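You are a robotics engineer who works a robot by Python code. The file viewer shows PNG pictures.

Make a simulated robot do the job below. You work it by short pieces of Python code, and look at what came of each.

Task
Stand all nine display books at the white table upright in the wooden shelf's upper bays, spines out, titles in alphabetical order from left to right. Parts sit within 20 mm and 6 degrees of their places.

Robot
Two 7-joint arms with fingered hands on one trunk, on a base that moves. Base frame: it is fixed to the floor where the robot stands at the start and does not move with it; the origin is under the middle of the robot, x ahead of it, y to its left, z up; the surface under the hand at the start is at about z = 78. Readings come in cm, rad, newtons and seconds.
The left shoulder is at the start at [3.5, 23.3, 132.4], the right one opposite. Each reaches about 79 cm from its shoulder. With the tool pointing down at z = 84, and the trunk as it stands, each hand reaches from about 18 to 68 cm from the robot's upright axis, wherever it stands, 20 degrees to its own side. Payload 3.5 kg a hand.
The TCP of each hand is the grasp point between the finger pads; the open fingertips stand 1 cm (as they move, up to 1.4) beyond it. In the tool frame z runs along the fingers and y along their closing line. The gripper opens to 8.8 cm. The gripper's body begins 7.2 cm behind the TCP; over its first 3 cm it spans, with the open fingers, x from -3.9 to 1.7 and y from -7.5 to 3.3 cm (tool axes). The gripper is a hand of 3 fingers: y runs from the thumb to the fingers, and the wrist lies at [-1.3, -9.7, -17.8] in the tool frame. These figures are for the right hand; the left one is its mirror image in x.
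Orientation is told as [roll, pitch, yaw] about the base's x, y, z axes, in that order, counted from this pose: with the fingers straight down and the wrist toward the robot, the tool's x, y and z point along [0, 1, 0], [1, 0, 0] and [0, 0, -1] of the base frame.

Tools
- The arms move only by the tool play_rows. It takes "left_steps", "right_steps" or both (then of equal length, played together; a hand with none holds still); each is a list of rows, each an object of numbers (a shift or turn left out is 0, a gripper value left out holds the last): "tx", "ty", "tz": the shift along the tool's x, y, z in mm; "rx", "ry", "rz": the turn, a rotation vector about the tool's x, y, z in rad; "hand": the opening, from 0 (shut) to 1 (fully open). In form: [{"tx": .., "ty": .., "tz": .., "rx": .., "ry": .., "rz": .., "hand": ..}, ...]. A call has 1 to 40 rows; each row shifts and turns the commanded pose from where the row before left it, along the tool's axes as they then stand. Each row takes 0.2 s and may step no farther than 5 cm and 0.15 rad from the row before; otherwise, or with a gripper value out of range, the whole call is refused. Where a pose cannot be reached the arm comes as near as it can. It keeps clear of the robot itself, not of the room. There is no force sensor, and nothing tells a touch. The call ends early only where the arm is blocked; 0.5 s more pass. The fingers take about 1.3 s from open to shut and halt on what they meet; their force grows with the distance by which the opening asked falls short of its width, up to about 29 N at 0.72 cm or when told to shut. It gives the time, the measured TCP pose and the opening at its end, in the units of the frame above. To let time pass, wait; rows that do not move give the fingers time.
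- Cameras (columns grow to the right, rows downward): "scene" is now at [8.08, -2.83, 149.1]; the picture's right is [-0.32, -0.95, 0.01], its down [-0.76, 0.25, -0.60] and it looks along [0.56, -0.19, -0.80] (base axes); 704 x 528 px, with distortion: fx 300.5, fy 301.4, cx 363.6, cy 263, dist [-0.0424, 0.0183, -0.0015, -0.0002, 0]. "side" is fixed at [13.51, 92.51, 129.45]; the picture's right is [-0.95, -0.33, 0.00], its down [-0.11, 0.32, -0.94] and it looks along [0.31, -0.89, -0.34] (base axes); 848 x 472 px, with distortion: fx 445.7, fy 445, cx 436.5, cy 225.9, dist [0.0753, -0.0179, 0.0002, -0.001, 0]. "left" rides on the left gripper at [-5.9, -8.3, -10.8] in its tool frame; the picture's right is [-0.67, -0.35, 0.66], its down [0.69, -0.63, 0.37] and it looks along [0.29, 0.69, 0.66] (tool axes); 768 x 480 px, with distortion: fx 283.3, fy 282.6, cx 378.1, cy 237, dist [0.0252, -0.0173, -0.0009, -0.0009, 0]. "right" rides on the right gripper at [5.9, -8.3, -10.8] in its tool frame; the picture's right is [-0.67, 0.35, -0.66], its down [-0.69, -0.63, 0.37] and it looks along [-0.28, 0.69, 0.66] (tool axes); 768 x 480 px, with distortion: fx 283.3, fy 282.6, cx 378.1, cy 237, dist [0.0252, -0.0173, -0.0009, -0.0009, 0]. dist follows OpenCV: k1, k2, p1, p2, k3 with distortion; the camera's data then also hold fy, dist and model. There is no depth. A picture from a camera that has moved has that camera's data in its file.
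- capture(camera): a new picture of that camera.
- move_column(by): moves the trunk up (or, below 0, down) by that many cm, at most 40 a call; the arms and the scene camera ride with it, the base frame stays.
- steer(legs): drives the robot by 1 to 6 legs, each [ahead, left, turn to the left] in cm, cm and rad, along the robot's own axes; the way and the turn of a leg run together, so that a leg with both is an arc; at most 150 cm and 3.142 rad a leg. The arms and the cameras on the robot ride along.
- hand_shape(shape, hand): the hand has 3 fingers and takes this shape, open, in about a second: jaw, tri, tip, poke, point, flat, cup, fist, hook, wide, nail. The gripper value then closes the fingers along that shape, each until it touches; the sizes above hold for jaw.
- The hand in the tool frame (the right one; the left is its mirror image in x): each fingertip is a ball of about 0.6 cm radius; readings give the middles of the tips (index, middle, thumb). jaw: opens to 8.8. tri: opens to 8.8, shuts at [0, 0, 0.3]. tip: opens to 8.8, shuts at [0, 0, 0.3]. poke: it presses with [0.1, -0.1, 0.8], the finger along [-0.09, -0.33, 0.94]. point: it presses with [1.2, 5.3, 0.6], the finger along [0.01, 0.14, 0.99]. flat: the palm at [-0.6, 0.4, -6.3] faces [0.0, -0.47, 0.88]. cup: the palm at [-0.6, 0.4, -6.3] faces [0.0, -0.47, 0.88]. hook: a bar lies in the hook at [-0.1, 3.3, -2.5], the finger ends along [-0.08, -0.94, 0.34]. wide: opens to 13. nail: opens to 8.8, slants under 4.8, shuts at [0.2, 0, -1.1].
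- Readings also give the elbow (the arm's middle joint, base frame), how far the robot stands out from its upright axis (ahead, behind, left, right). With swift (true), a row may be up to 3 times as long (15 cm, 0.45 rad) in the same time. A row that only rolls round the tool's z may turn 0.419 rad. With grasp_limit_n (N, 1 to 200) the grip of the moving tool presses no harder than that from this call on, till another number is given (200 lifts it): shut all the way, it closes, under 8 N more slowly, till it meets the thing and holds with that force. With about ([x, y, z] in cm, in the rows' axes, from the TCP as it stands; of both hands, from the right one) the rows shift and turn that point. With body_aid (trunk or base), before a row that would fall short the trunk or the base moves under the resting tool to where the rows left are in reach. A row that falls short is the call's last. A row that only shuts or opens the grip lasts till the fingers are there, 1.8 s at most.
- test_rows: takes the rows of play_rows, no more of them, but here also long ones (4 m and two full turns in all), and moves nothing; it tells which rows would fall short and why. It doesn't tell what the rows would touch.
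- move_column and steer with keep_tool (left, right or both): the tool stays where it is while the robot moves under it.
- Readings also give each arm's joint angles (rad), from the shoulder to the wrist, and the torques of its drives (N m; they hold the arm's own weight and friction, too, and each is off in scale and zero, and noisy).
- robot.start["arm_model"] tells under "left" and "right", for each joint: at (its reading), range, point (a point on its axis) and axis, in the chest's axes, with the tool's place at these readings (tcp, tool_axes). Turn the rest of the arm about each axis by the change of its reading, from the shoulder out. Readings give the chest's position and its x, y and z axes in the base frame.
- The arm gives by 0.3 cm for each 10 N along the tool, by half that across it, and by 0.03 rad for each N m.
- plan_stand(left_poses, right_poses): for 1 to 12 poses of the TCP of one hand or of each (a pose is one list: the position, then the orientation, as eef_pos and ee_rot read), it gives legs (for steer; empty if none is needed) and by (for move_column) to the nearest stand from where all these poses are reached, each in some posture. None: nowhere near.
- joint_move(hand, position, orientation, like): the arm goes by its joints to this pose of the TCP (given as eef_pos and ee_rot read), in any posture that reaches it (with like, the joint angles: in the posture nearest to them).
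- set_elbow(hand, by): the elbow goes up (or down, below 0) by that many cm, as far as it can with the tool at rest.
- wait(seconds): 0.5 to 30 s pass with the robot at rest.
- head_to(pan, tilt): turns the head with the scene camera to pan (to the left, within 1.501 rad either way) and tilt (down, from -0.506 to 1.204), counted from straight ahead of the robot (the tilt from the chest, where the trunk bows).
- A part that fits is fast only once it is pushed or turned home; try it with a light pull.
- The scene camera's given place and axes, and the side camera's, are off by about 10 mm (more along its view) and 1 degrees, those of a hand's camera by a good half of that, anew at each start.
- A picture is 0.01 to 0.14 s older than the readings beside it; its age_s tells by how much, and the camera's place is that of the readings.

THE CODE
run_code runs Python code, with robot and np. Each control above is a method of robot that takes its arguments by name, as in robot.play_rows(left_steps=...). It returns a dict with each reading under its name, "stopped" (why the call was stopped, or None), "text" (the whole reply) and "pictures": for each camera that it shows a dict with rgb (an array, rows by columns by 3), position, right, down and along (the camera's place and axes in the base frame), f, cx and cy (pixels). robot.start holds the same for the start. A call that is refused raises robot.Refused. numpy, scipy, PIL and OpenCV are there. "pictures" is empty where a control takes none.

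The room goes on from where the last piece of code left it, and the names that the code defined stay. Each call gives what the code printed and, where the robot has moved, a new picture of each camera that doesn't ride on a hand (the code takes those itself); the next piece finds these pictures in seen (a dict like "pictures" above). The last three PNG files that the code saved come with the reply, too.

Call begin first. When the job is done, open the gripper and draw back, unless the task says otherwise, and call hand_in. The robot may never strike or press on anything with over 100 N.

Request:
begin()

```text
The code runs in /workdir/runs/start0.
clock: 0.0
left_eef_pos: [40.44, 2.27, 123.54]
left_ee_rot: [0.001, 0.001, -0.001]
left_finger_gap: 8.73
left_shape: jaw
left_fingertips: [[-0.51, 4.91, 0.2], [0.95, 5.0, 0.27], [0.03, -5.02, 0.06]]
left_joint angles: [1.803, 0.791, -1.281, 2.082, 1.885, -1.922, 2.307]
left_joint torques: [11.48, 2.39, 5.14, -0.96, -0.38, -0.27, 0.08]
left_elbow: [30.54, 32.09, 142.22]
right_eef_pos: [29.49, -28.02, 131.76]
right_ee_rot: [-0.001, 0.002, 0.002]
right_finger_gap: 8.75
right_shape: jaw
right_fingertips: [[0.5, 4.88, 0.26], [-0.88, 5.0, 0.3], [-0.02, -4.96, 0.15]]
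right_joint angles: [0.634, 1.822, 0.194, 2.424, 2.382, -1.845, 1.628]
right_joint torques: [4.25, 6.29, 4.51, -3.55, -0.28, 0.15, -0.03]
right_elbow: [5.56, -52.37, 140.21]
trunk travel left (down, up): [-37.5, 8.0]
robot x, y, heading: [-0.34, -0.11, -0.003]
stands out: [46.9, 23.0, 37.7, 59.4]
chest position: [-2.25, -0.19, 130.12]
chest axes: [[0.9998, 0.0, -0.0197], [0.0, 1.0, 0.0011], [0.0197, -0.0011, 0.9998]]
head pan, tilt: [-0.325, 0.915]
at 0 s; pictures: scene, side
```

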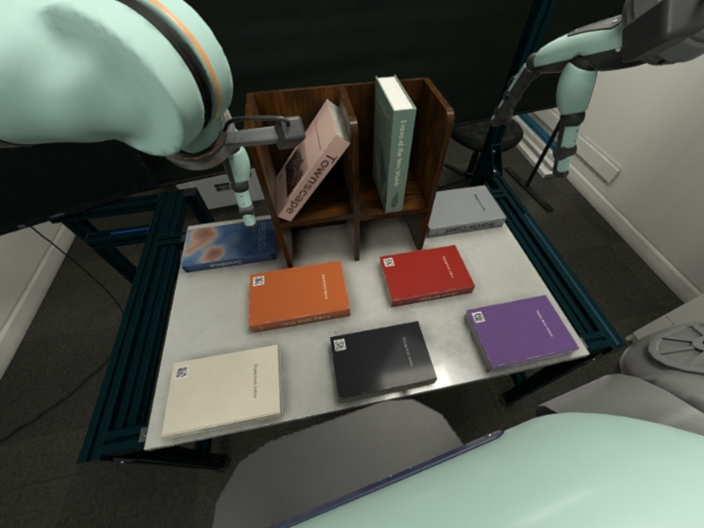

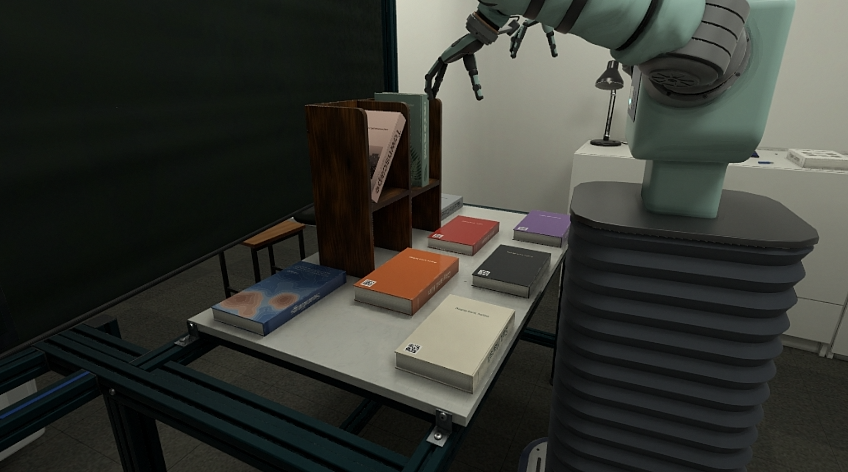

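```python
import json, time
from PIL import Image
print(robot.start.keys())
for k,v in robot.start.items():
    if k not in ('pictures','text'): print(k, v)
for c,p in robot.start['pictures'].items():
    print(c, {k:v for k,v in p.items() if k!='rgb'})
for c in ['left','right']:
    r=robot.capture(camera=c)
    p=r['pictures'][c]
    print(c,{k:v for k,v in p.items() if k!='rgb'})
    Image.fromarray(p['rgb']).save(f'{c}.png')
im=Image.fromarray(robot.start['pictures']['scene']['rgb'])
im.crop((130,60,620,460)).resize((1470,1200),Image.LANCZOS).save('z.png')
```

```text
dict_keys(['stopped', 'text', 'clock', 'left_eef_pos', 'left_ee_rot', 'left_finger_gap', 'left_shape', 'left_fingertips', 'left_joint angles', 'left_joint torques', 'left_elbow', 'right_eef_pos', 'right_ee_rot', 'right_finger_gap', 'right_shape', 'right_fingertips', 'right_joint angles', 'right_joint torques', 'right_elbow', 'trunk travel left (down, up)', 'robot x, y, heading', 'stands out', 'chest position', 'chest axes', 'head pan, tilt', 'pictures', 'arm_model'])
stopped None
clock 0.0
left_eef_pos [40.44, 2.27, 123.54]
left_ee_rot [0.001, 0.001, -0.001]
left_finger_gap 8.73
left_shape jaw
left_fingertips [[-0.51, 4.91, 0.2], [0.95, 5.0, 0.27], [0.03, -5.02, 0.06]]
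left_joint angles [1.803, 0.791, -1.281, 2.082, 1.885, -1.922, 2.307]
left_joint torques [11.48, 2.39, 5.14, -0.96, -0.38, -0.27, 0.08]
left_elbow [30.54, 32.09, 142.22]
right_eef_pos [29.49, -28.02, 131.76]
right_ee_rot [-0.001, 0.002, 0.002]
right_finger_gap 8.75
right_shape jaw
right_fingertips [[0.5, 4.88, 0.26], [-0.88, 5.0, 0.3], [-0.02, -4.96, 0.15]]
right_joint angles [0.634, 1.822, 0.194, 2.424, 2.382, -1.845, 1.628]
right_joint torques [4.25, 6.29, 4.51, -3.55, -0.28, 0.15, -0.03]
right_elbow [5.56, -52.37, 140.21]
trunk travel left (down, up) [-37.5, 8.0]
robot x, y, heading [-0.34, -0.11, -0.003]
stands out [46.9, 23.0, 37.7, 59.4]
chest position [-2.25, -0.19, 130.12]
chest axes [[0.9998, 0.0, -0.0197], [0.0, 1.0, 0.0011], [0.0197, -0.0011, 0.9998]]
head pan, tilt [-0.325, 0.915]
arm_model {'left': {'at': [1.8031, 0.79063, -1.28125, 2.08305, 1.88565, -1.92248, 2.30733], 'range': [[-1.15192, 2.96706], [-0.40143, 2.56563], [-2.56563, 2.56563], [0.03491, 2.51327], [-2.86234, 2.86234], [-2.86234, 2.86234], [-3.00197, 3.00197]], 'point': [[3.8, 17.44, 0.1], [5.74, 23.46, 2.43], [13.49, 26.98, 5.45], [32.65, 32.56, 12.83], [34.47, 23.15, 13.27], [32.63, 3.84, 12.06], [36.03, 3.83, 7.73]], 'axis': [[0.0004, -0.9557, -0.2945], [-0.2315, -0.2866, 0.9297], [-0.8578, -0.3905, -0.3341], [0.3529, 0.0249, -0.9353], [0.0948, 0.9936, 0.0622], [-0.8136, 0.5814, -0.0048], [-0.6182, 0.0016, 0.786]], 'slides': [False, False, False, False, False, False, False], 'tcp': [42.68, 2.53, -5.52], 'tool_axes': [[-0.0004, 1.0, -0.0023], [0.9998, 0.0005, 0.0207], [0.0207, -0.0023, -0.9998]]}, 'right': {'at': [0.63373, 1.82143, 0.1946, 2.42356, 2.38272, -1.84394, 1.62787], 'range': [[-1.15192, 2.96706], [-0.40143, 2.56563], [-2.56563, 2.56563], [0.03491, 2.51327], [-2.86234, 2.86234], [-2.86234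, 2.86234], [-3.00197, 3.00197]], 'point': [[3.8, -17.16, 0.13], [4.98, -23.79, 0.51], [5.24, -32.51, 2.85], [7.8, -52.26, 10.33], [13.19, -45.73, 14.84], [21.4, -28.91, 20.1], [24.8, -28.92, 15.78]], 'axis': [[-0.0005, -0.955, 0.2965], [-0.805, -0.1756, -0.5667], [0.0288, -0.9656, 0.2583], [-0.7371, 0.154, 0.6581], [0.4225, 0.8649, 0.2708], [0.9887, 0.0513, 0.1406], [0.6177, -0.0001, -0.7864]], 'slides': [False, False, False, False, False, False, False], 'tcp': [31.44, -27.66, 2.52], 'tool_axes': [[-0.0016, 1.0, -0.0014], [0.9998, 0.0016, 0.02], [0.02, -0.0014, -0.9998]]}}
scene {'position': array([  8.08,  -2.83, 149.1 ]), 'right': array([-0.3183, -0.948 ,  0.0053]), 'down': array([-0.7625,  0.2527, -0.5956]), 'along': array([ 0.5632, -0.1936, -0.8033]), 'f': 300.5, 'cx': 363.6, 'cy': 263.0, 'fy': 301.4, 'dist': array([-0.0424,  0.0183, -0.0015, -0.0002,  0.    ]), 'model': 'radial', 'age_s': 0.044}
right {'position': array([ 21.15, -21.99, 142.49]), 'right': array([ 0.3516, -0.6701,  0.6538]), 'down': array([-0.6291, -0.6863, -0.3649]), 'along': array([ 0.6932, -0.2829, -0.663 ]), 'f': 283.3, 'cx': 378.1, 'cy': 237.0, 'fy': 282.6, 'dist': array([ 0.0252, -0.0173, -0.0009, -0.0009,  0.    ]), 'model': 'radial', 'age_s': 0.043}
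left {'position': array([ 32.15,  -3.66, 134.21]), 'right': array([-0.3479, -0.6703, -0.6556]), 'down': array([-0.6304,  0.6848, -0.3656]), 'along': array([ 0.694 ,  0.2861, -0.6607]), 'f': 283.3, 'cx': 378.1, 'cy': 237.0, 'fy': 282.6, 'dist': array([ 0.0252, -0.0173, -0.0009, -0.0009,  0.    ]), 'model': 'radial', 'age_s': 0.046}
side {'position': array([ 13.51,  92.51, 129.45]), 'right': array([-0.9455, -0.3258,  0.    ]), 'down': array([-0.1101,  0.3194, -0.9412]), 'along': array([ 0.3066, -0.8899, -0.3379]), 'f': 445.7, 'cx': 436.5, 'cy': 225.9, 'fy': 445.0, 'dist': array([ 0.0753, -0.0179,  0.0002, -0.001 ,  0.    ]), 'model': 'radial', 'age_s': 0.038}
left {'position': array([ 32.15,  -3.66, 134.21]), 'right': array([-0.3479, -0.6703, -0.6556]), 'down': array([-0.6304,  0.6848, -0.3656]), 'along': array([ 0.694 ,  0.2861, -0.6607]), 'f': 283.3, 'cx': 378.1, 'cy': 237.0, 'fy': 282.6, 'dist': array([ 0.0252, -0.0173, -0.0009, -0.0009,  0.    ]), 'model': 'radial', 'age_s': 0.046}
right {'position': array([ 21.15, -21.99, 142.49]), 'right': array([ 0.3516, -0.6701,  0.6538]), 'down': array([-0.6291, -0.6863, -0.3649]), 'along': array([ 0.6932, -0.2829, -0.663 ]), 'f': 283.3, 'cx': 378.1, 'cy': 237.0, 'fy': 282.6, 'dist': array([ 0.0252, -0.0173, -0.0009, -0.0009,  0.    ]), 'model': 'radial', 'age_s': 0.043}
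at 0 s; pictures: left.png, right.png, z.png
```

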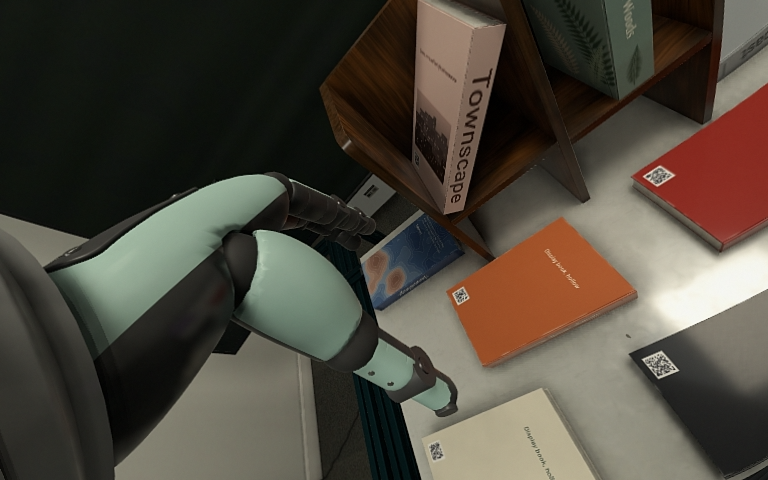

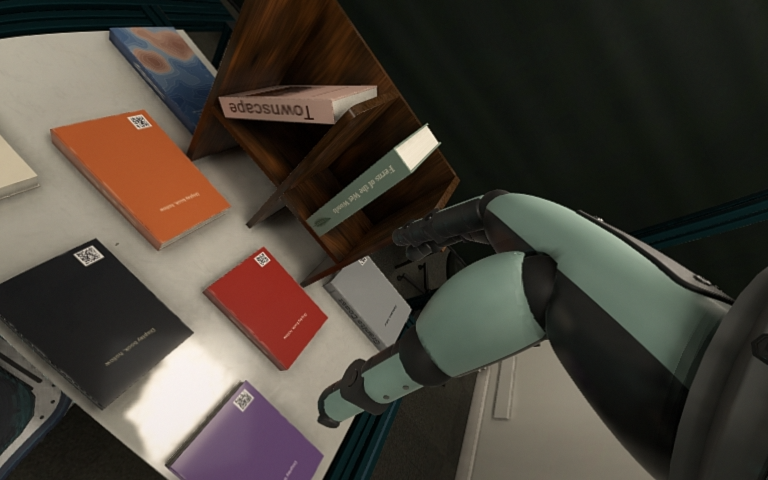

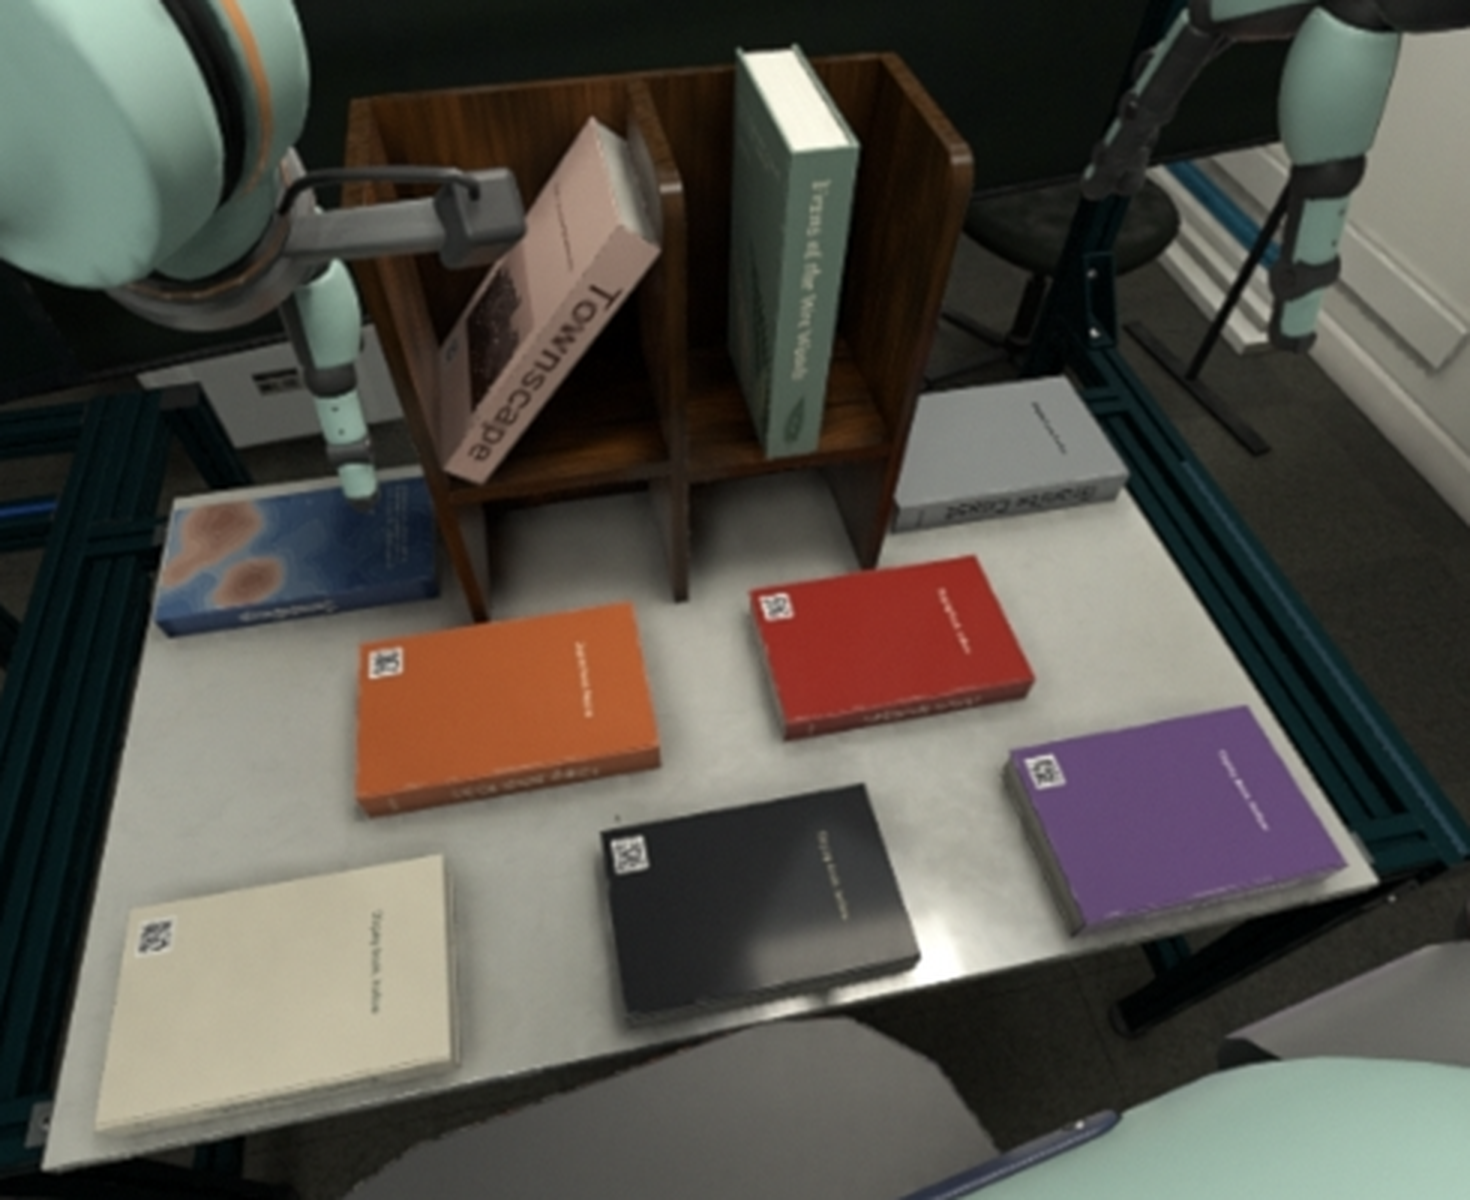

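```python
import cv2
from scipy.spatial.transform import Rotation as Rot
np.set_printoptions(precision=2, suppress=True, linewidth=150)
def K(p): return np.array([[p['f'],0,p['cx']],[0,p['fy'],p['cy']],[0,0,1.]])
def Rc(p):
    M=np.stack([p['right'],p['down'],p['along']],1)
    u,s,vt=np.linalg.svd(M); return u@vt
def ray(p,uv):
    n=cv2.undistortPoints(np.array([[uv]],float),K(p),np.array(p['dist'],float))[0,0]
    d=Rc(p)@np.array([n[0],n[1],1.]); return np.array(p['position'],float),d/np.linalg.norm(d)
def onp(p,uv,v,ax=2):
    o,d=ray(p,uv); return o+d*(v-o[ax])/d[ax]
def proj(p,X):
    X=np.atleast_2d(np.array(X,float)); Y=(X-p['position'])@Rc(p)
    uv,_=cv2.projectPoints(Y,np.zeros(3),np.zeros(3),K(p),np.array(p['dist'],float)); return uv[:,0]
def tri(obs):
    A=np.zeros((3,3));b=np.zeros(3);rs=[ray(p,uv) for p,uv in obs]
    for o,d in rs:
        M=np.eye(3)-np.outer(d,d);A+=M;b+=M@o
    X=np.linalg.solve(A,b)
    return X,[round(float(np.linalg.norm(np.cross(X-o,d))),2) for o,d in rs]
def zoom(p,box,s,name,grid=True,gamma=1.0):
    from PIL import ImageDraw
    a=p['rgb'] if isinstance(p,dict) else p
    if gamma!=1.0: a=(255*(a/255.)**gamma).astype(np.uint8)
    im=Image.fromarray(a).crop(box); im=im.resize((int(im.width*s),int(im.height*s)),Image.BICUBIC)
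    if grid:
        d=ImageDraw.Draw(im); st=20 if s>=2.5 else 50
        for x in range((box[0]//st+1)*st,box[2],st):
            X=(x-box[0]+.5)*s; d.line([(X,0),(X,8)],fill=(255,255,0)); d.text((X+2,8),str(x),fill=(255,255,0))
        for y in range((box[1]//st+1)*st,box[3],st):
            Y=(y-box[1]+.5)*s; d.line([(0,Y),(8,Y)],fill=(255,255,0)); d.text((10,Y-5),str(y),fill=(255,255,0))
    im.save(name)
P0=robot.start['pictures']
sc=P0['scene']; sd=P0['side']; lf=P0['left']; rt=P0['right']
def Z(x,y): return (130+x/3-.33,60+y/3-.33)
for n,pt in dict(tFL=(45,1168),tFR=(1378,882),tBL=(172,498),shL=(480,618),shM=(683,602),shR=(868,568)).items():
    print(n,onp(sc,Z(*pt),78))
B=dict(cream=[(97,1127),(450,1060),(442,856),(130,909)],black=[(628,1012),(918,958),(864,785),(602,830)],purple=[(1086,924),(1345,866),(1248,707),(1008,750)],
 orange=[(360,797),(659,745),(632,603),(360,643)],red=[(787,722),(1034,678),(975,556),(751,590)],blue=[(156,618),(436,578),(425,478),(175,508)],gray=[(893,509),(1127,472),(1065,378),(920,395)])
for n,v in B.items():
    print(n,[onp(sc,Z(*q),81).round(1)[:2].tolist() for q in v])
zoom(sd,(170,70,600,440),3,'side.png',gamma=.7)
```

```text
tFL [27.1  37.68 78.  ]
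tFR [ 14.15 -63.78  78.  ]
tBL [90.43 30.09 78.  ]
shL [63.81  0.9  78.  ]
shM [ 59.45 -18.52  78.  ]
shR [ 57.63 -37.74  78.  ]
cream [[27.8, 32.9], [24.6, 9.6], [39.5, 7.8], [42.6, 31.2]]
black [[23.8, -2.9], [20.6, -24.2], [34.6, -26.2], [37.7, -4.7]]
purple [[18.7, -37.5], [15.8, -59.6], [30.4, -61.8], [33.6, -39.2]]
orange [[46.6, 13.4], [43.5, -11.3], [58.7, -13.2], [62.1, 11.8]]
red [[42.1, -22.4], [39.2, -45.1], [53.6, -47.0], [56.6, -24.5]]
blue [[71.1, 29.9], [67.5, 3.9], [81.4, 3.0], [85.4, 28.4]]
gray [[61.9, -42.0], [58.9, -68.5], [74.5, -70.6], [77.0, -52.8]]
at 0 s; pictures: side.png
```

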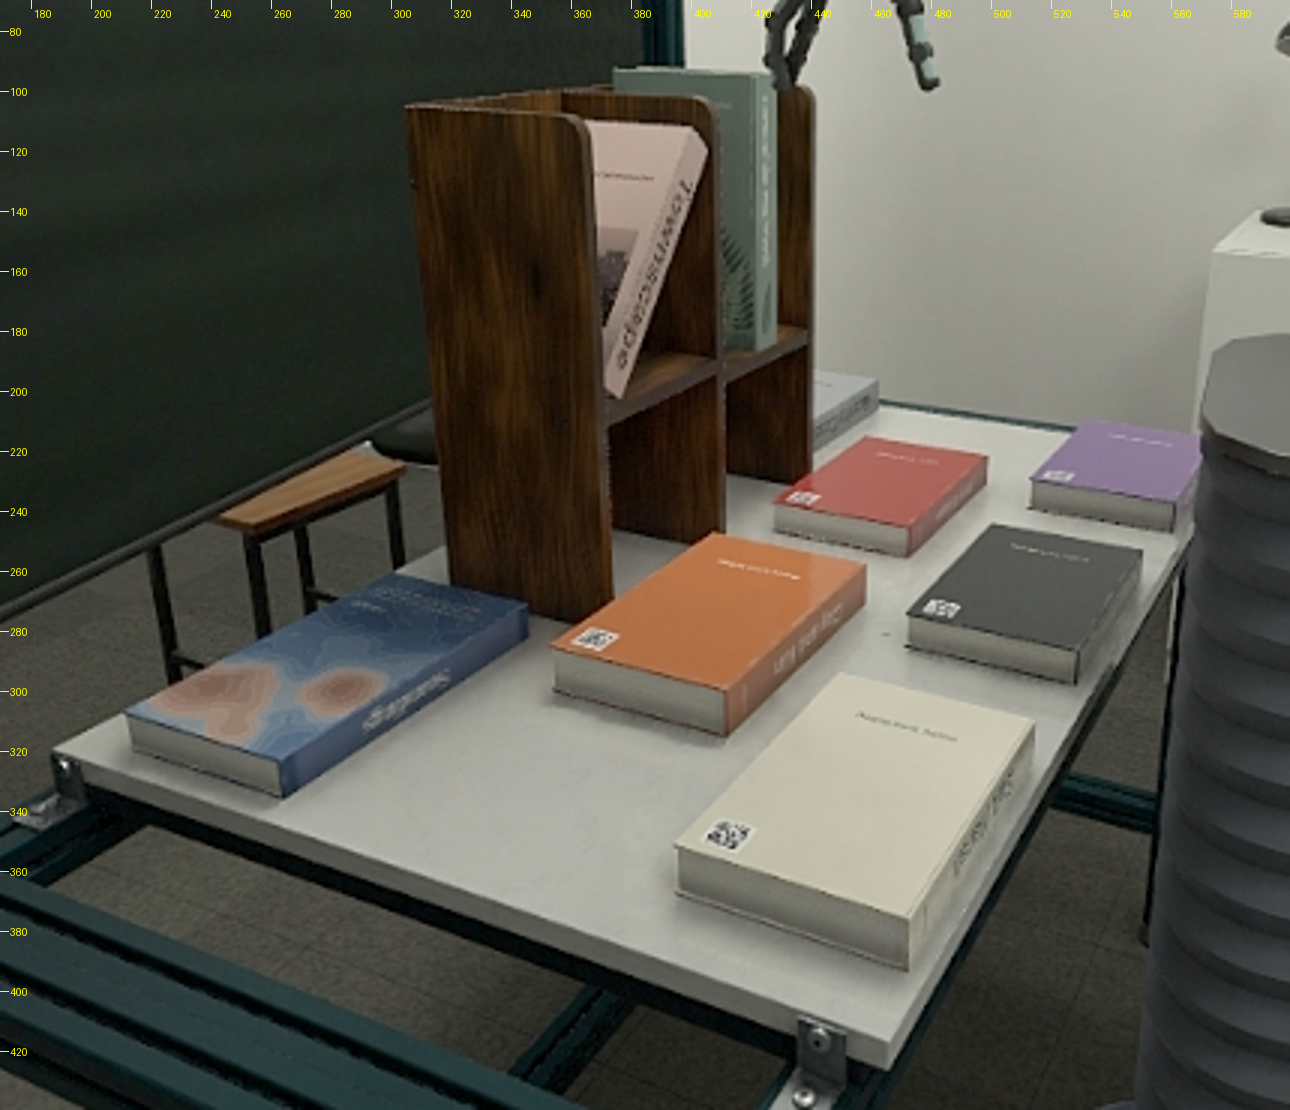

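```python
ims=[]
for pan,tilt in [(1.5,0.7),(-1.5,0.7)]:
    r=robot.head_to(pan=pan,tilt=tilt)
    ims.append(r['pictures']['scene']['rgb'])
Image.fromarray(np.hstack(ims)).save('look.png')
print(r['text'])
r=robot.head_to(pan=0,tilt=0.7)
Image.fromarray((255*(P0['side']['rgb']/255.)**.6).astype(np.uint8)).resize((1696,944)).save('side.png')
```

```text
Traceback (most recent call last):
  File "code3", line 5, in <module>
    ims.append(r['pictures']['scene']['rgb'])
               ~~~~~~~~~~~~~^^^^^^^^^
KeyError: 'scene'
at 2 s; pictures: scene, side
```

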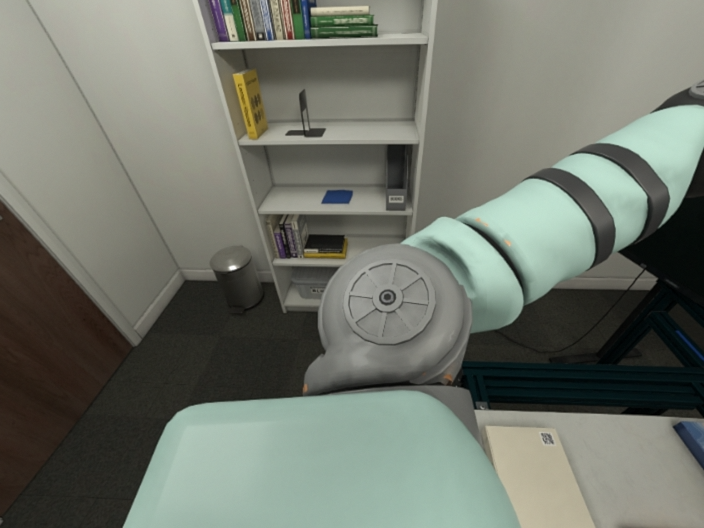

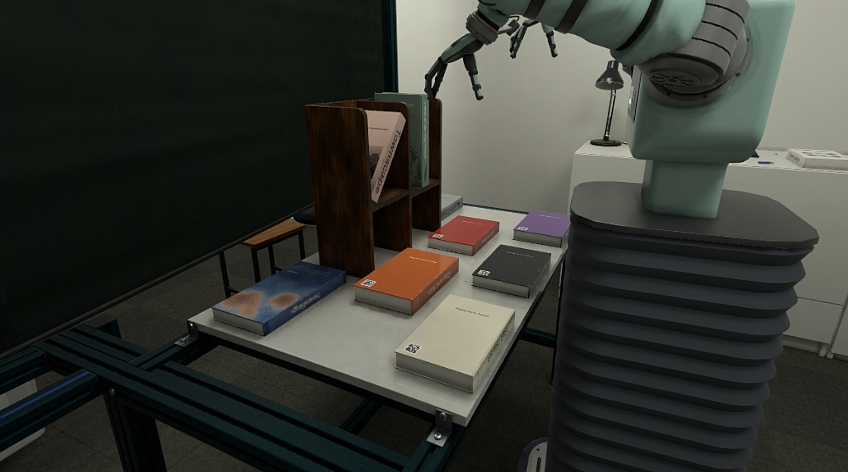

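```python
PL=seen['scene']
def cap(c):
    global R
    R=robot.capture(camera=c); return R['pictures'][c]
r=robot.head_to(pan=-1.5,tilt=0.7)
PR=cap('scene')
print(R['text'])
print('door floor', onp(PL,(135,346),0), onp(PL,(10,510),0), 'bookcase',onp(PL,(285,312),0))
```

```text
taken
door floor [-133.26  123.4     0.  ] [-142.81   47.24    0.  ] bookcase [-44.6  143.25   0.  ]
at 5 s; pictures: scene, side
```

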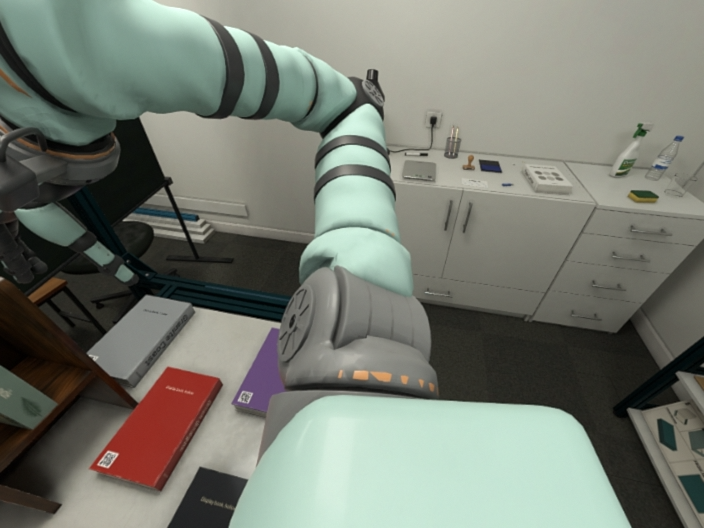

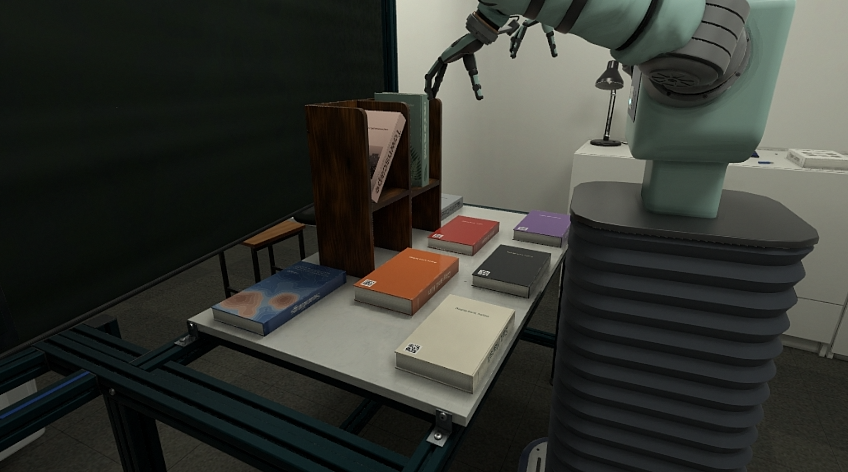

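```python
print('cab',onp(PR,(420,302),0),onp(PR,(615,333),0),'rack',onp(PR,(618,413),0),onp(PR,(680,525),10))
r=robot.steer(legs=[[-35,0,0],[0,0,-0.124]])
print(r['text'])
r=robot.head_to(pan=-0.2,tilt=0.6)
```

```text
cab [ -30.67 -150.63    0.  ] [-153.26 -134.11    0.  ] rack [-126.14  -82.75    0.  ] [-116.36  -38.58   10.  ]
clock: 8.7
left_eef_pos: [4.36, -3.01, 123.53]
left_ee_rot: [0.0, -0.001, -0.128]
left_finger_gap: 8.73
left_shape: jaw
left_fingertips: [[-0.51, 4.91, 0.2], [0.95, 5.0, 0.27], [0.03, -5.02, 0.06]]
left_joint angles: [1.805, 0.791, -1.281, 2.082, 1.888, -1.923, 2.307]
left_joint torques: [10.97, 2.86, 5.3, -1.25, -0.48, -0.2, 0.05]
left_elbow: [-1.75, 28.32, 142.3]
right_eef_pos: [-10.58, -31.45, 131.7]
right_ee_rot: [0.003, 0.003, -0.126]
right_finger_gap: 8.76
right_shape: jaw
right_fingertips: [[0.5, 4.88, 0.26], [-0.88, 5.0, 0.3], [-0.02, -4.96, 0.15]]
right_joint angles: [0.635, 1.822, 0.192, 2.423, 2.382, -1.841, 1.627]
right_joint torques: [4.78, 6.68, 4.34, -3.8, -0.32, 0.22, -0.04]
right_elbow: [-37.03, -52.68, 140.25]
trunk travel left (down, up): [-37.5, 8.0]
robot x, y, heading: [-36.16, 0.31, -0.127]
stands out: [46.8, 25.9, 37.6, 59.5]
chest position: [-38.5, 0.15, 130.11]
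chest axes: [[0.9917, -0.1269, -0.0191], [0.127, 0.9919, 0.0016], [0.0187, -0.004, 0.9998]]
head pan, tilt: [-1.501, 0.702]
at 11 s; pictures: scene, side
```

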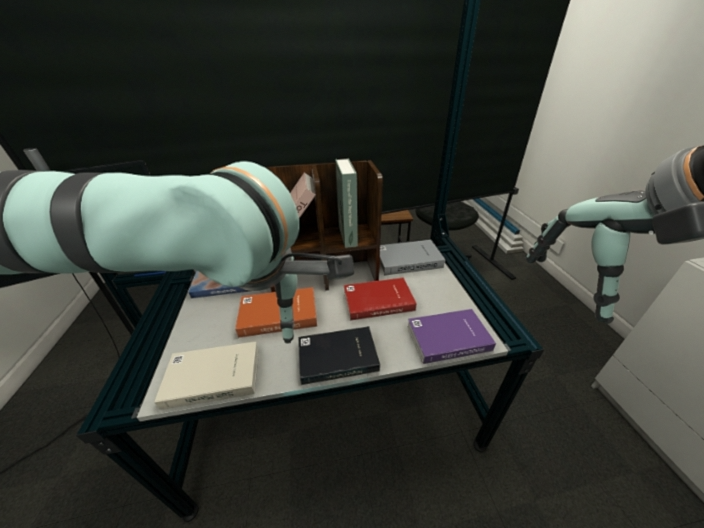

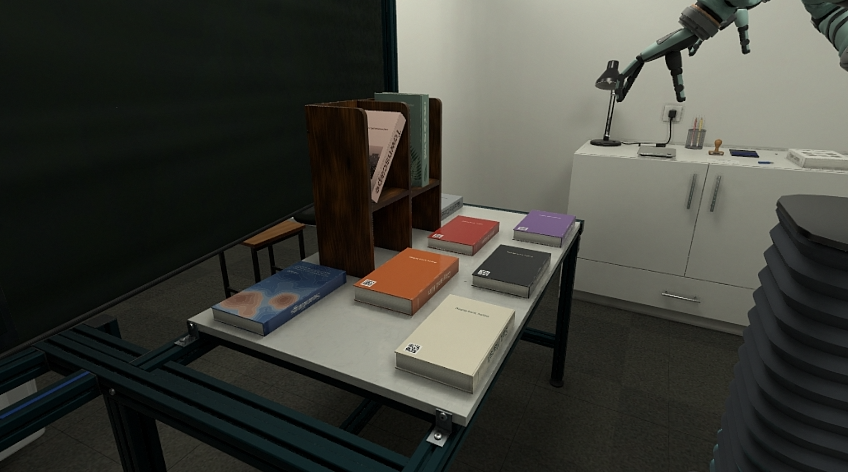

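```python
TH=-0.127
def Rz(a): return Rot.from_euler('z',a).as_matrix()
def Ry(a): return Rot.from_euler('y',a).as_matrix()
def Rx(a): return Rot.from_euler('x',a).as_matrix()
TW=Rz(TH)   # table frame -> base frame
R0=np.array([[0,1,0],[1,0,0],[0,0,-1.]]).T
S={}
def upd(r):
    for k,v in r.items():
        if k not in('pictures','text'): S[k]=v
    return r
upd(r)
def e2R(e): return Rot.from_euler('xyz',e).as_matrix()@R0
def R2e(M): return Rot.from_matrix(M@R0.T).as_euler('xyz')
def pose(h):
    return TW.T@np.array(S[h+'_eef_pos']), TW.T@e2R(S[h+'_ee_rot'])
def base():
    x,y,a=S['robot x, y, heading']; p=TW.T@np.array([x,y,0]); return np.array([p[0],p[1],a-TH])
def toT(p):
    q=dict(p)
    for k in('position','right','down','along'): q[k]=TW.T@np.array(p[k])
    return q
def cap(c):
    r=robot.capture(camera=c); return toT(r['pictures'][c])
def mkrows(p0,M0,wps,step=2.5,rstep=0.12):
    rows=[];p,M=np.array(p0,float),M0
    for w in wps:
        p1=np.array(w[0],float) if w[0] is not None else p
        M1=w[1] if w[1] is not None else M
        rv=Rot.from_matrix(M.T@M1).as_rotvec()
        n=max(1,int(np.ceil(max(np.linalg.norm(p1-p)/step,np.linalg.norm(rv)/rstep))))
        d=(p1-p)/n; dM=Rot.from_rotvec(rv/n).as_matrix()
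        for i in range(n):
            t=M.T@d*10
            row=dict(tx=t[0],ty=t[1],tz=t[2],rx=rv[0]/n,ry=rv[1]/n,rz=rv[2]/n)
            if len(w)>2 and w[2] is not None: row['hand']=w[2]
            rows.append({k:float(v) for k,v in row.items()}); M=M@dM
        p=p1;M=M1
    return rows
def st(h):
    p,M=pose(h)
    print(h,'p',p,'x',M[:,0],'y',M[:,1],'z',M[:,2],'gap',S[h+'_finger_gap'],'q',S[h+'_joint angles'],'elb',TW.T@np.array(S[h+'_elbow']))
def go(h,wps,step=2.5,rstep=0.12,quiet=False,**kw):
    p,M=pose(h); rows=mkrows(p,M,wps,step,rstep)
    ok=True
    for i in range(0,len(rows),40):
        r=upd(robot.play_rows(**{h+'_steps':rows[i:i+40]},**kw))
        if r['stopped']:
            print('STOPPED',r['stopped']); ok=False; break
    if not quiet: st(h)
    return ok
def test(h,wps,step=5,rstep=0.15):
    p,M=pose(h); rows=mkrows(p,M,wps,step,rstep)
    if len(rows)>40: rows=mkrows(p,M,wps,100,3)
    r=robot.test_rows(**{h+'_steps':rows}); print(len(rows),r['text']); return r
print(base()); st('left'); st('right')
p,M=pose('left')
test('left',[(p+[-5,30,0],M)])
go('left',[(p+[-5,30,0],M)],step=4)
print(S.keys())
```

```text
[-35.92  -4.27   0.  ]
left p [  4.76  -2.23 123.56] x [ 0.  1. -0.] y [ 1. -0. -0.] z [-0. -0. -1.] gap 8.73 q [1.805, 0.791, -1.281, 2.082, 1.888, -1.923, 2.306] elb [ -4.97  27.92 142.51]
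right p [ -6.34 -32.53 131.79] x [-0.  1.  0.] y [ 1.  0. -0.] z [-0.  0. -1.] gap 8.76 q [0.635, 1.824, 0.19, 2.423, 2.382, -1.84, 1.625] elb [-30.06 -56.95 140.25]
7 every row is in reach
left fingertips at the last pose, as now bent (base frame): [[7.8, 26.5, 123.5], [8.1, 27.9, 123.4], [-1.9, 28.2, 123.6]]
left p [ -0.69  27.75 123.86] x [ 0.  1. -0.] y [ 1. -0.  0.] z [ 0. -0. -1.] gap 8.73 q [1.319, 1.981, -1.018, 2.416, 1.88, -1.285, 1.274] elb [-32.45  47.26 141.91]
dict_keys(['stopped', 'clock', 'left_eef_pos', 'left_ee_rot', 'left_finger_gap', 'left_shape', 'left_fingertips', 'left_joint angles', 'left_joint torques', 'left_elbow', 'right_eef_pos', 'right_ee_rot', 'right_finger_gap', 'right_shape', 'right_fingertips', 'right_joint angles', 'right_joint torques', 'right_elbow', 'trunk travel left (down, up)', 'robot x, y, heading', 'stands out', 'chest position', 'chest axes', 'head pan, tilt', "left joints allow a turn about the tool's z of"])
at 13 s; pictures: scene, side
```

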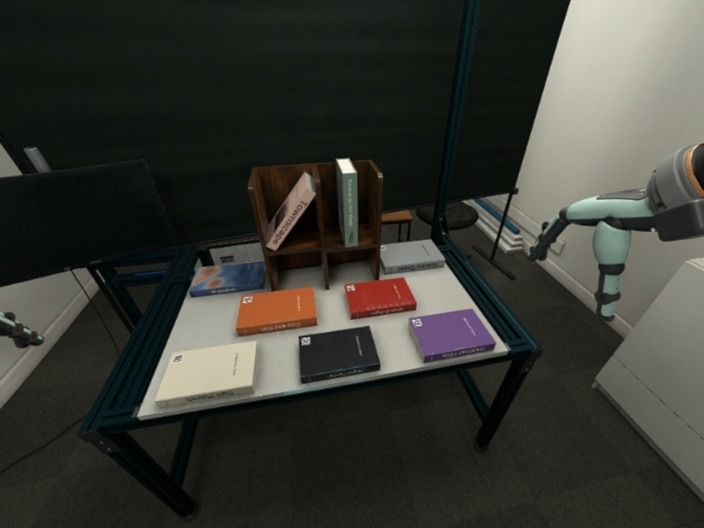

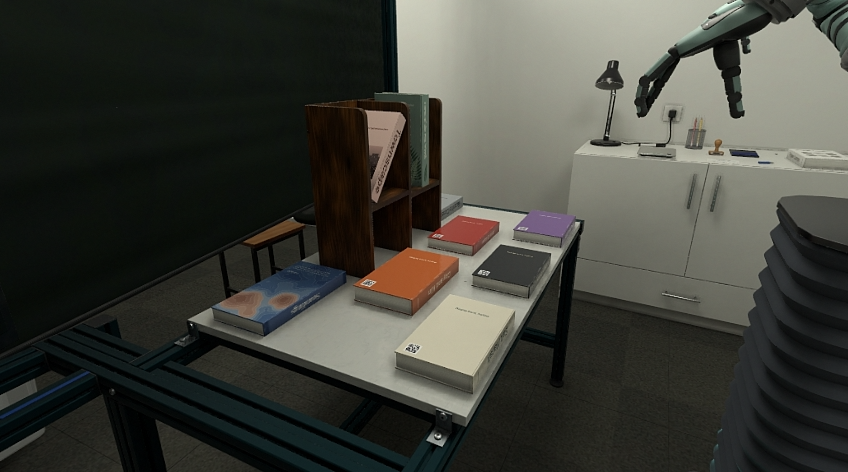

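```python
A1=cap('scene')
r=upd(robot.move_column(by=-25)); print(r['text'])
r=upd(robot.head_to(pan=-0.15,tilt=0.5))
A2=cap('scene')
zoom(A2,(120,130,580,400),3,'z.png',gamma=.7)
```

```text
clock: 17.0
left_eef_pos: [5.52, 27.45, 94.83]
left_ee_rot: [0.0, 0.105, -0.126]
left_finger_gap: 8.73
left_shape: jaw
left_fingertips: [[-0.51, 4.91, 0.2], [0.95, 5.0, 0.27], [0.03, -5.02, 0.06]]
left_joint angles: [0.824, 2.562, -0.541, 2.513, 2.077, -0.682, 0.906]
left_joint torques: [2.01, 3.91, 2.88, -2.83, -0.12, 0.24, 0.08]
left_elbow: [-25.18, 41.41, 126.27]
right_eef_pos: [-10.52, -31.26, 106.86]
right_ee_rot: [0.004, 0.003, -0.126]
right_finger_gap: 8.76
right_shape: jaw
right_fingertips: [[0.5, 4.88, 0.26], [-0.88, 5.0, 0.3], [-0.02, -4.96, 0.15]]
right_joint angles: [0.258, 1.744, 1.187, 2.482, 2.848, -2.265, 1.967]
right_joint torques: [2.36, 7.48, 2.31, -4.06, -0.26, 0.01, -0.03]
right_elbow: [-29.55, -54.0, 110.47]
trunk travel left (down, up): [-12.5, 33.0]
robot x, y, heading: [-36.17, 0.31, -0.127]
stands out: [44.3, 25.9, 50.2, 59.4]
chest position: [-30.7, -0.69, 104.06]
chest axes: [[0.9521, -0.1218, -0.2805], [0.1269, 0.9919, 0.0001], [0.2782, -0.0357, 0.9599]]
head pan, tilt: [-0.202, 0.6]
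the left hand was carried 2.5 cm aside
at 18 s; pictures: scene, side, z.png
```

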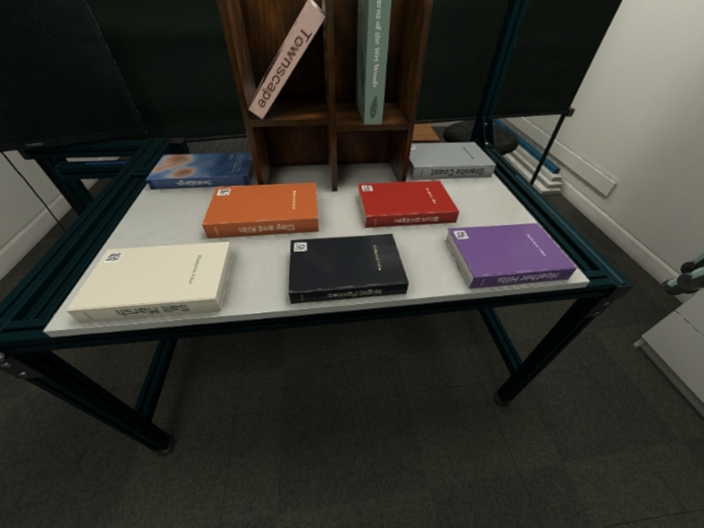

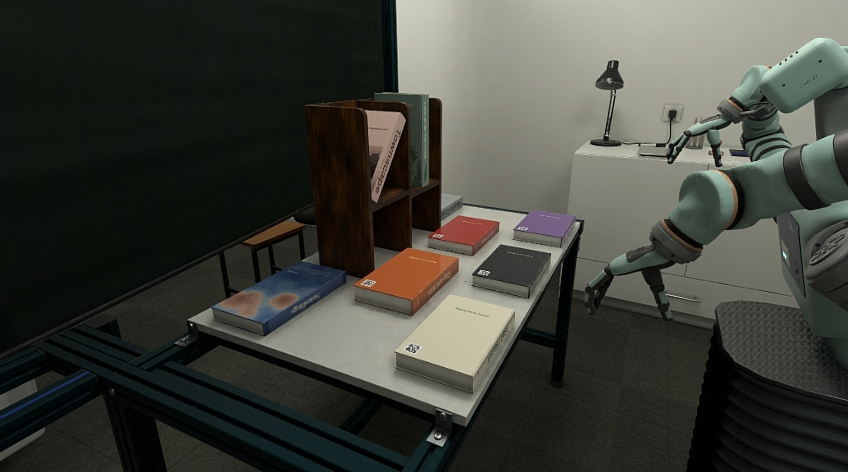

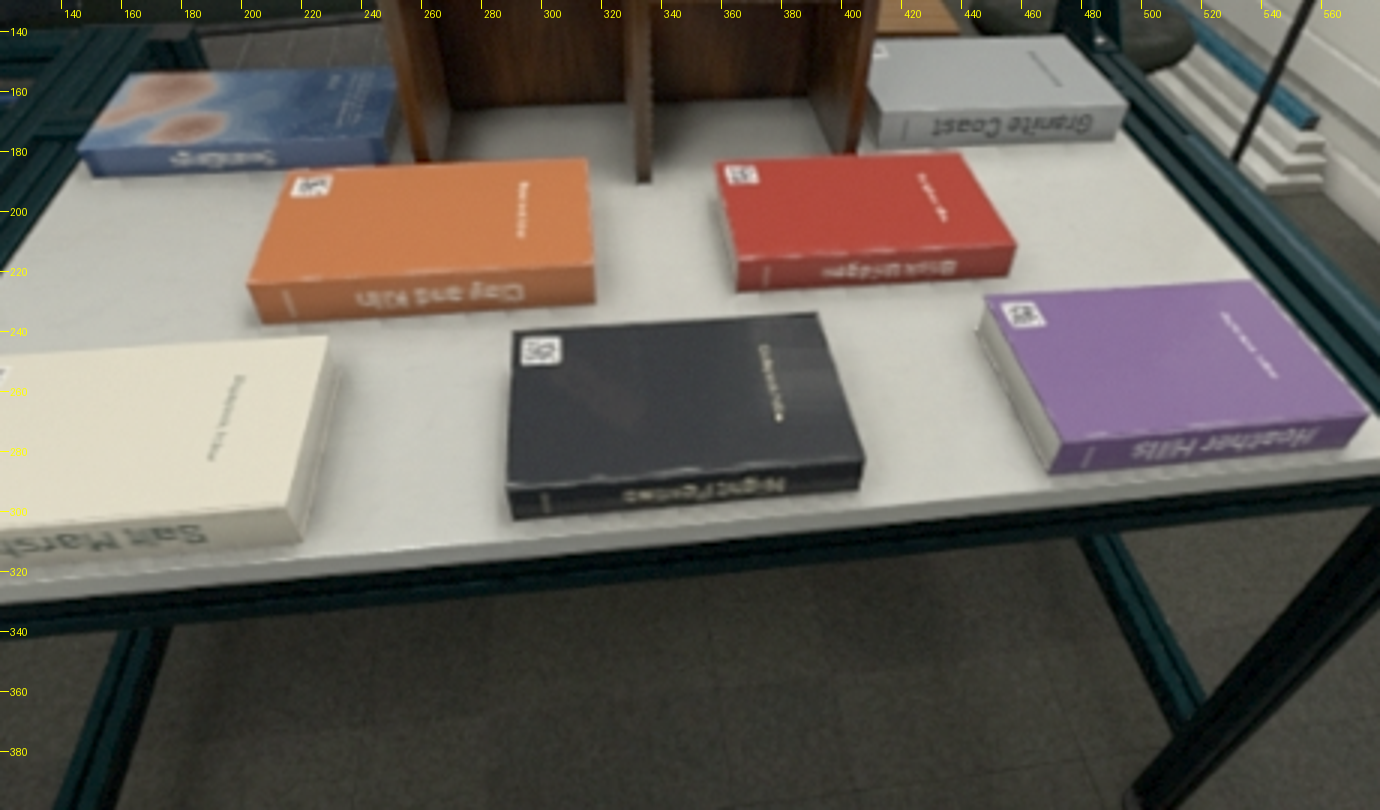

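```python
r=upd(robot.head_to(pan=-0.15,tilt=0.2))
A3=cap('scene')
A0=toT(sc); SD=toT(sd); L0=toT(lf); R0c=toT(rt)
zoom(A3,(200,30,460,320),4.5,'z.png',gamma=.6)
zoom(A0,(230,60,470,280),5,'z2.png',gamma=.6)
print(A3['position'],A0['position'],A1['position'])
```

```text
[-10.54  -6.22 125.75] [  8.37  -1.78 149.1 ] [-25.89  -6.57 151.8 ]
at 19 s; pictures: scene, side, z.png, z2.png
```

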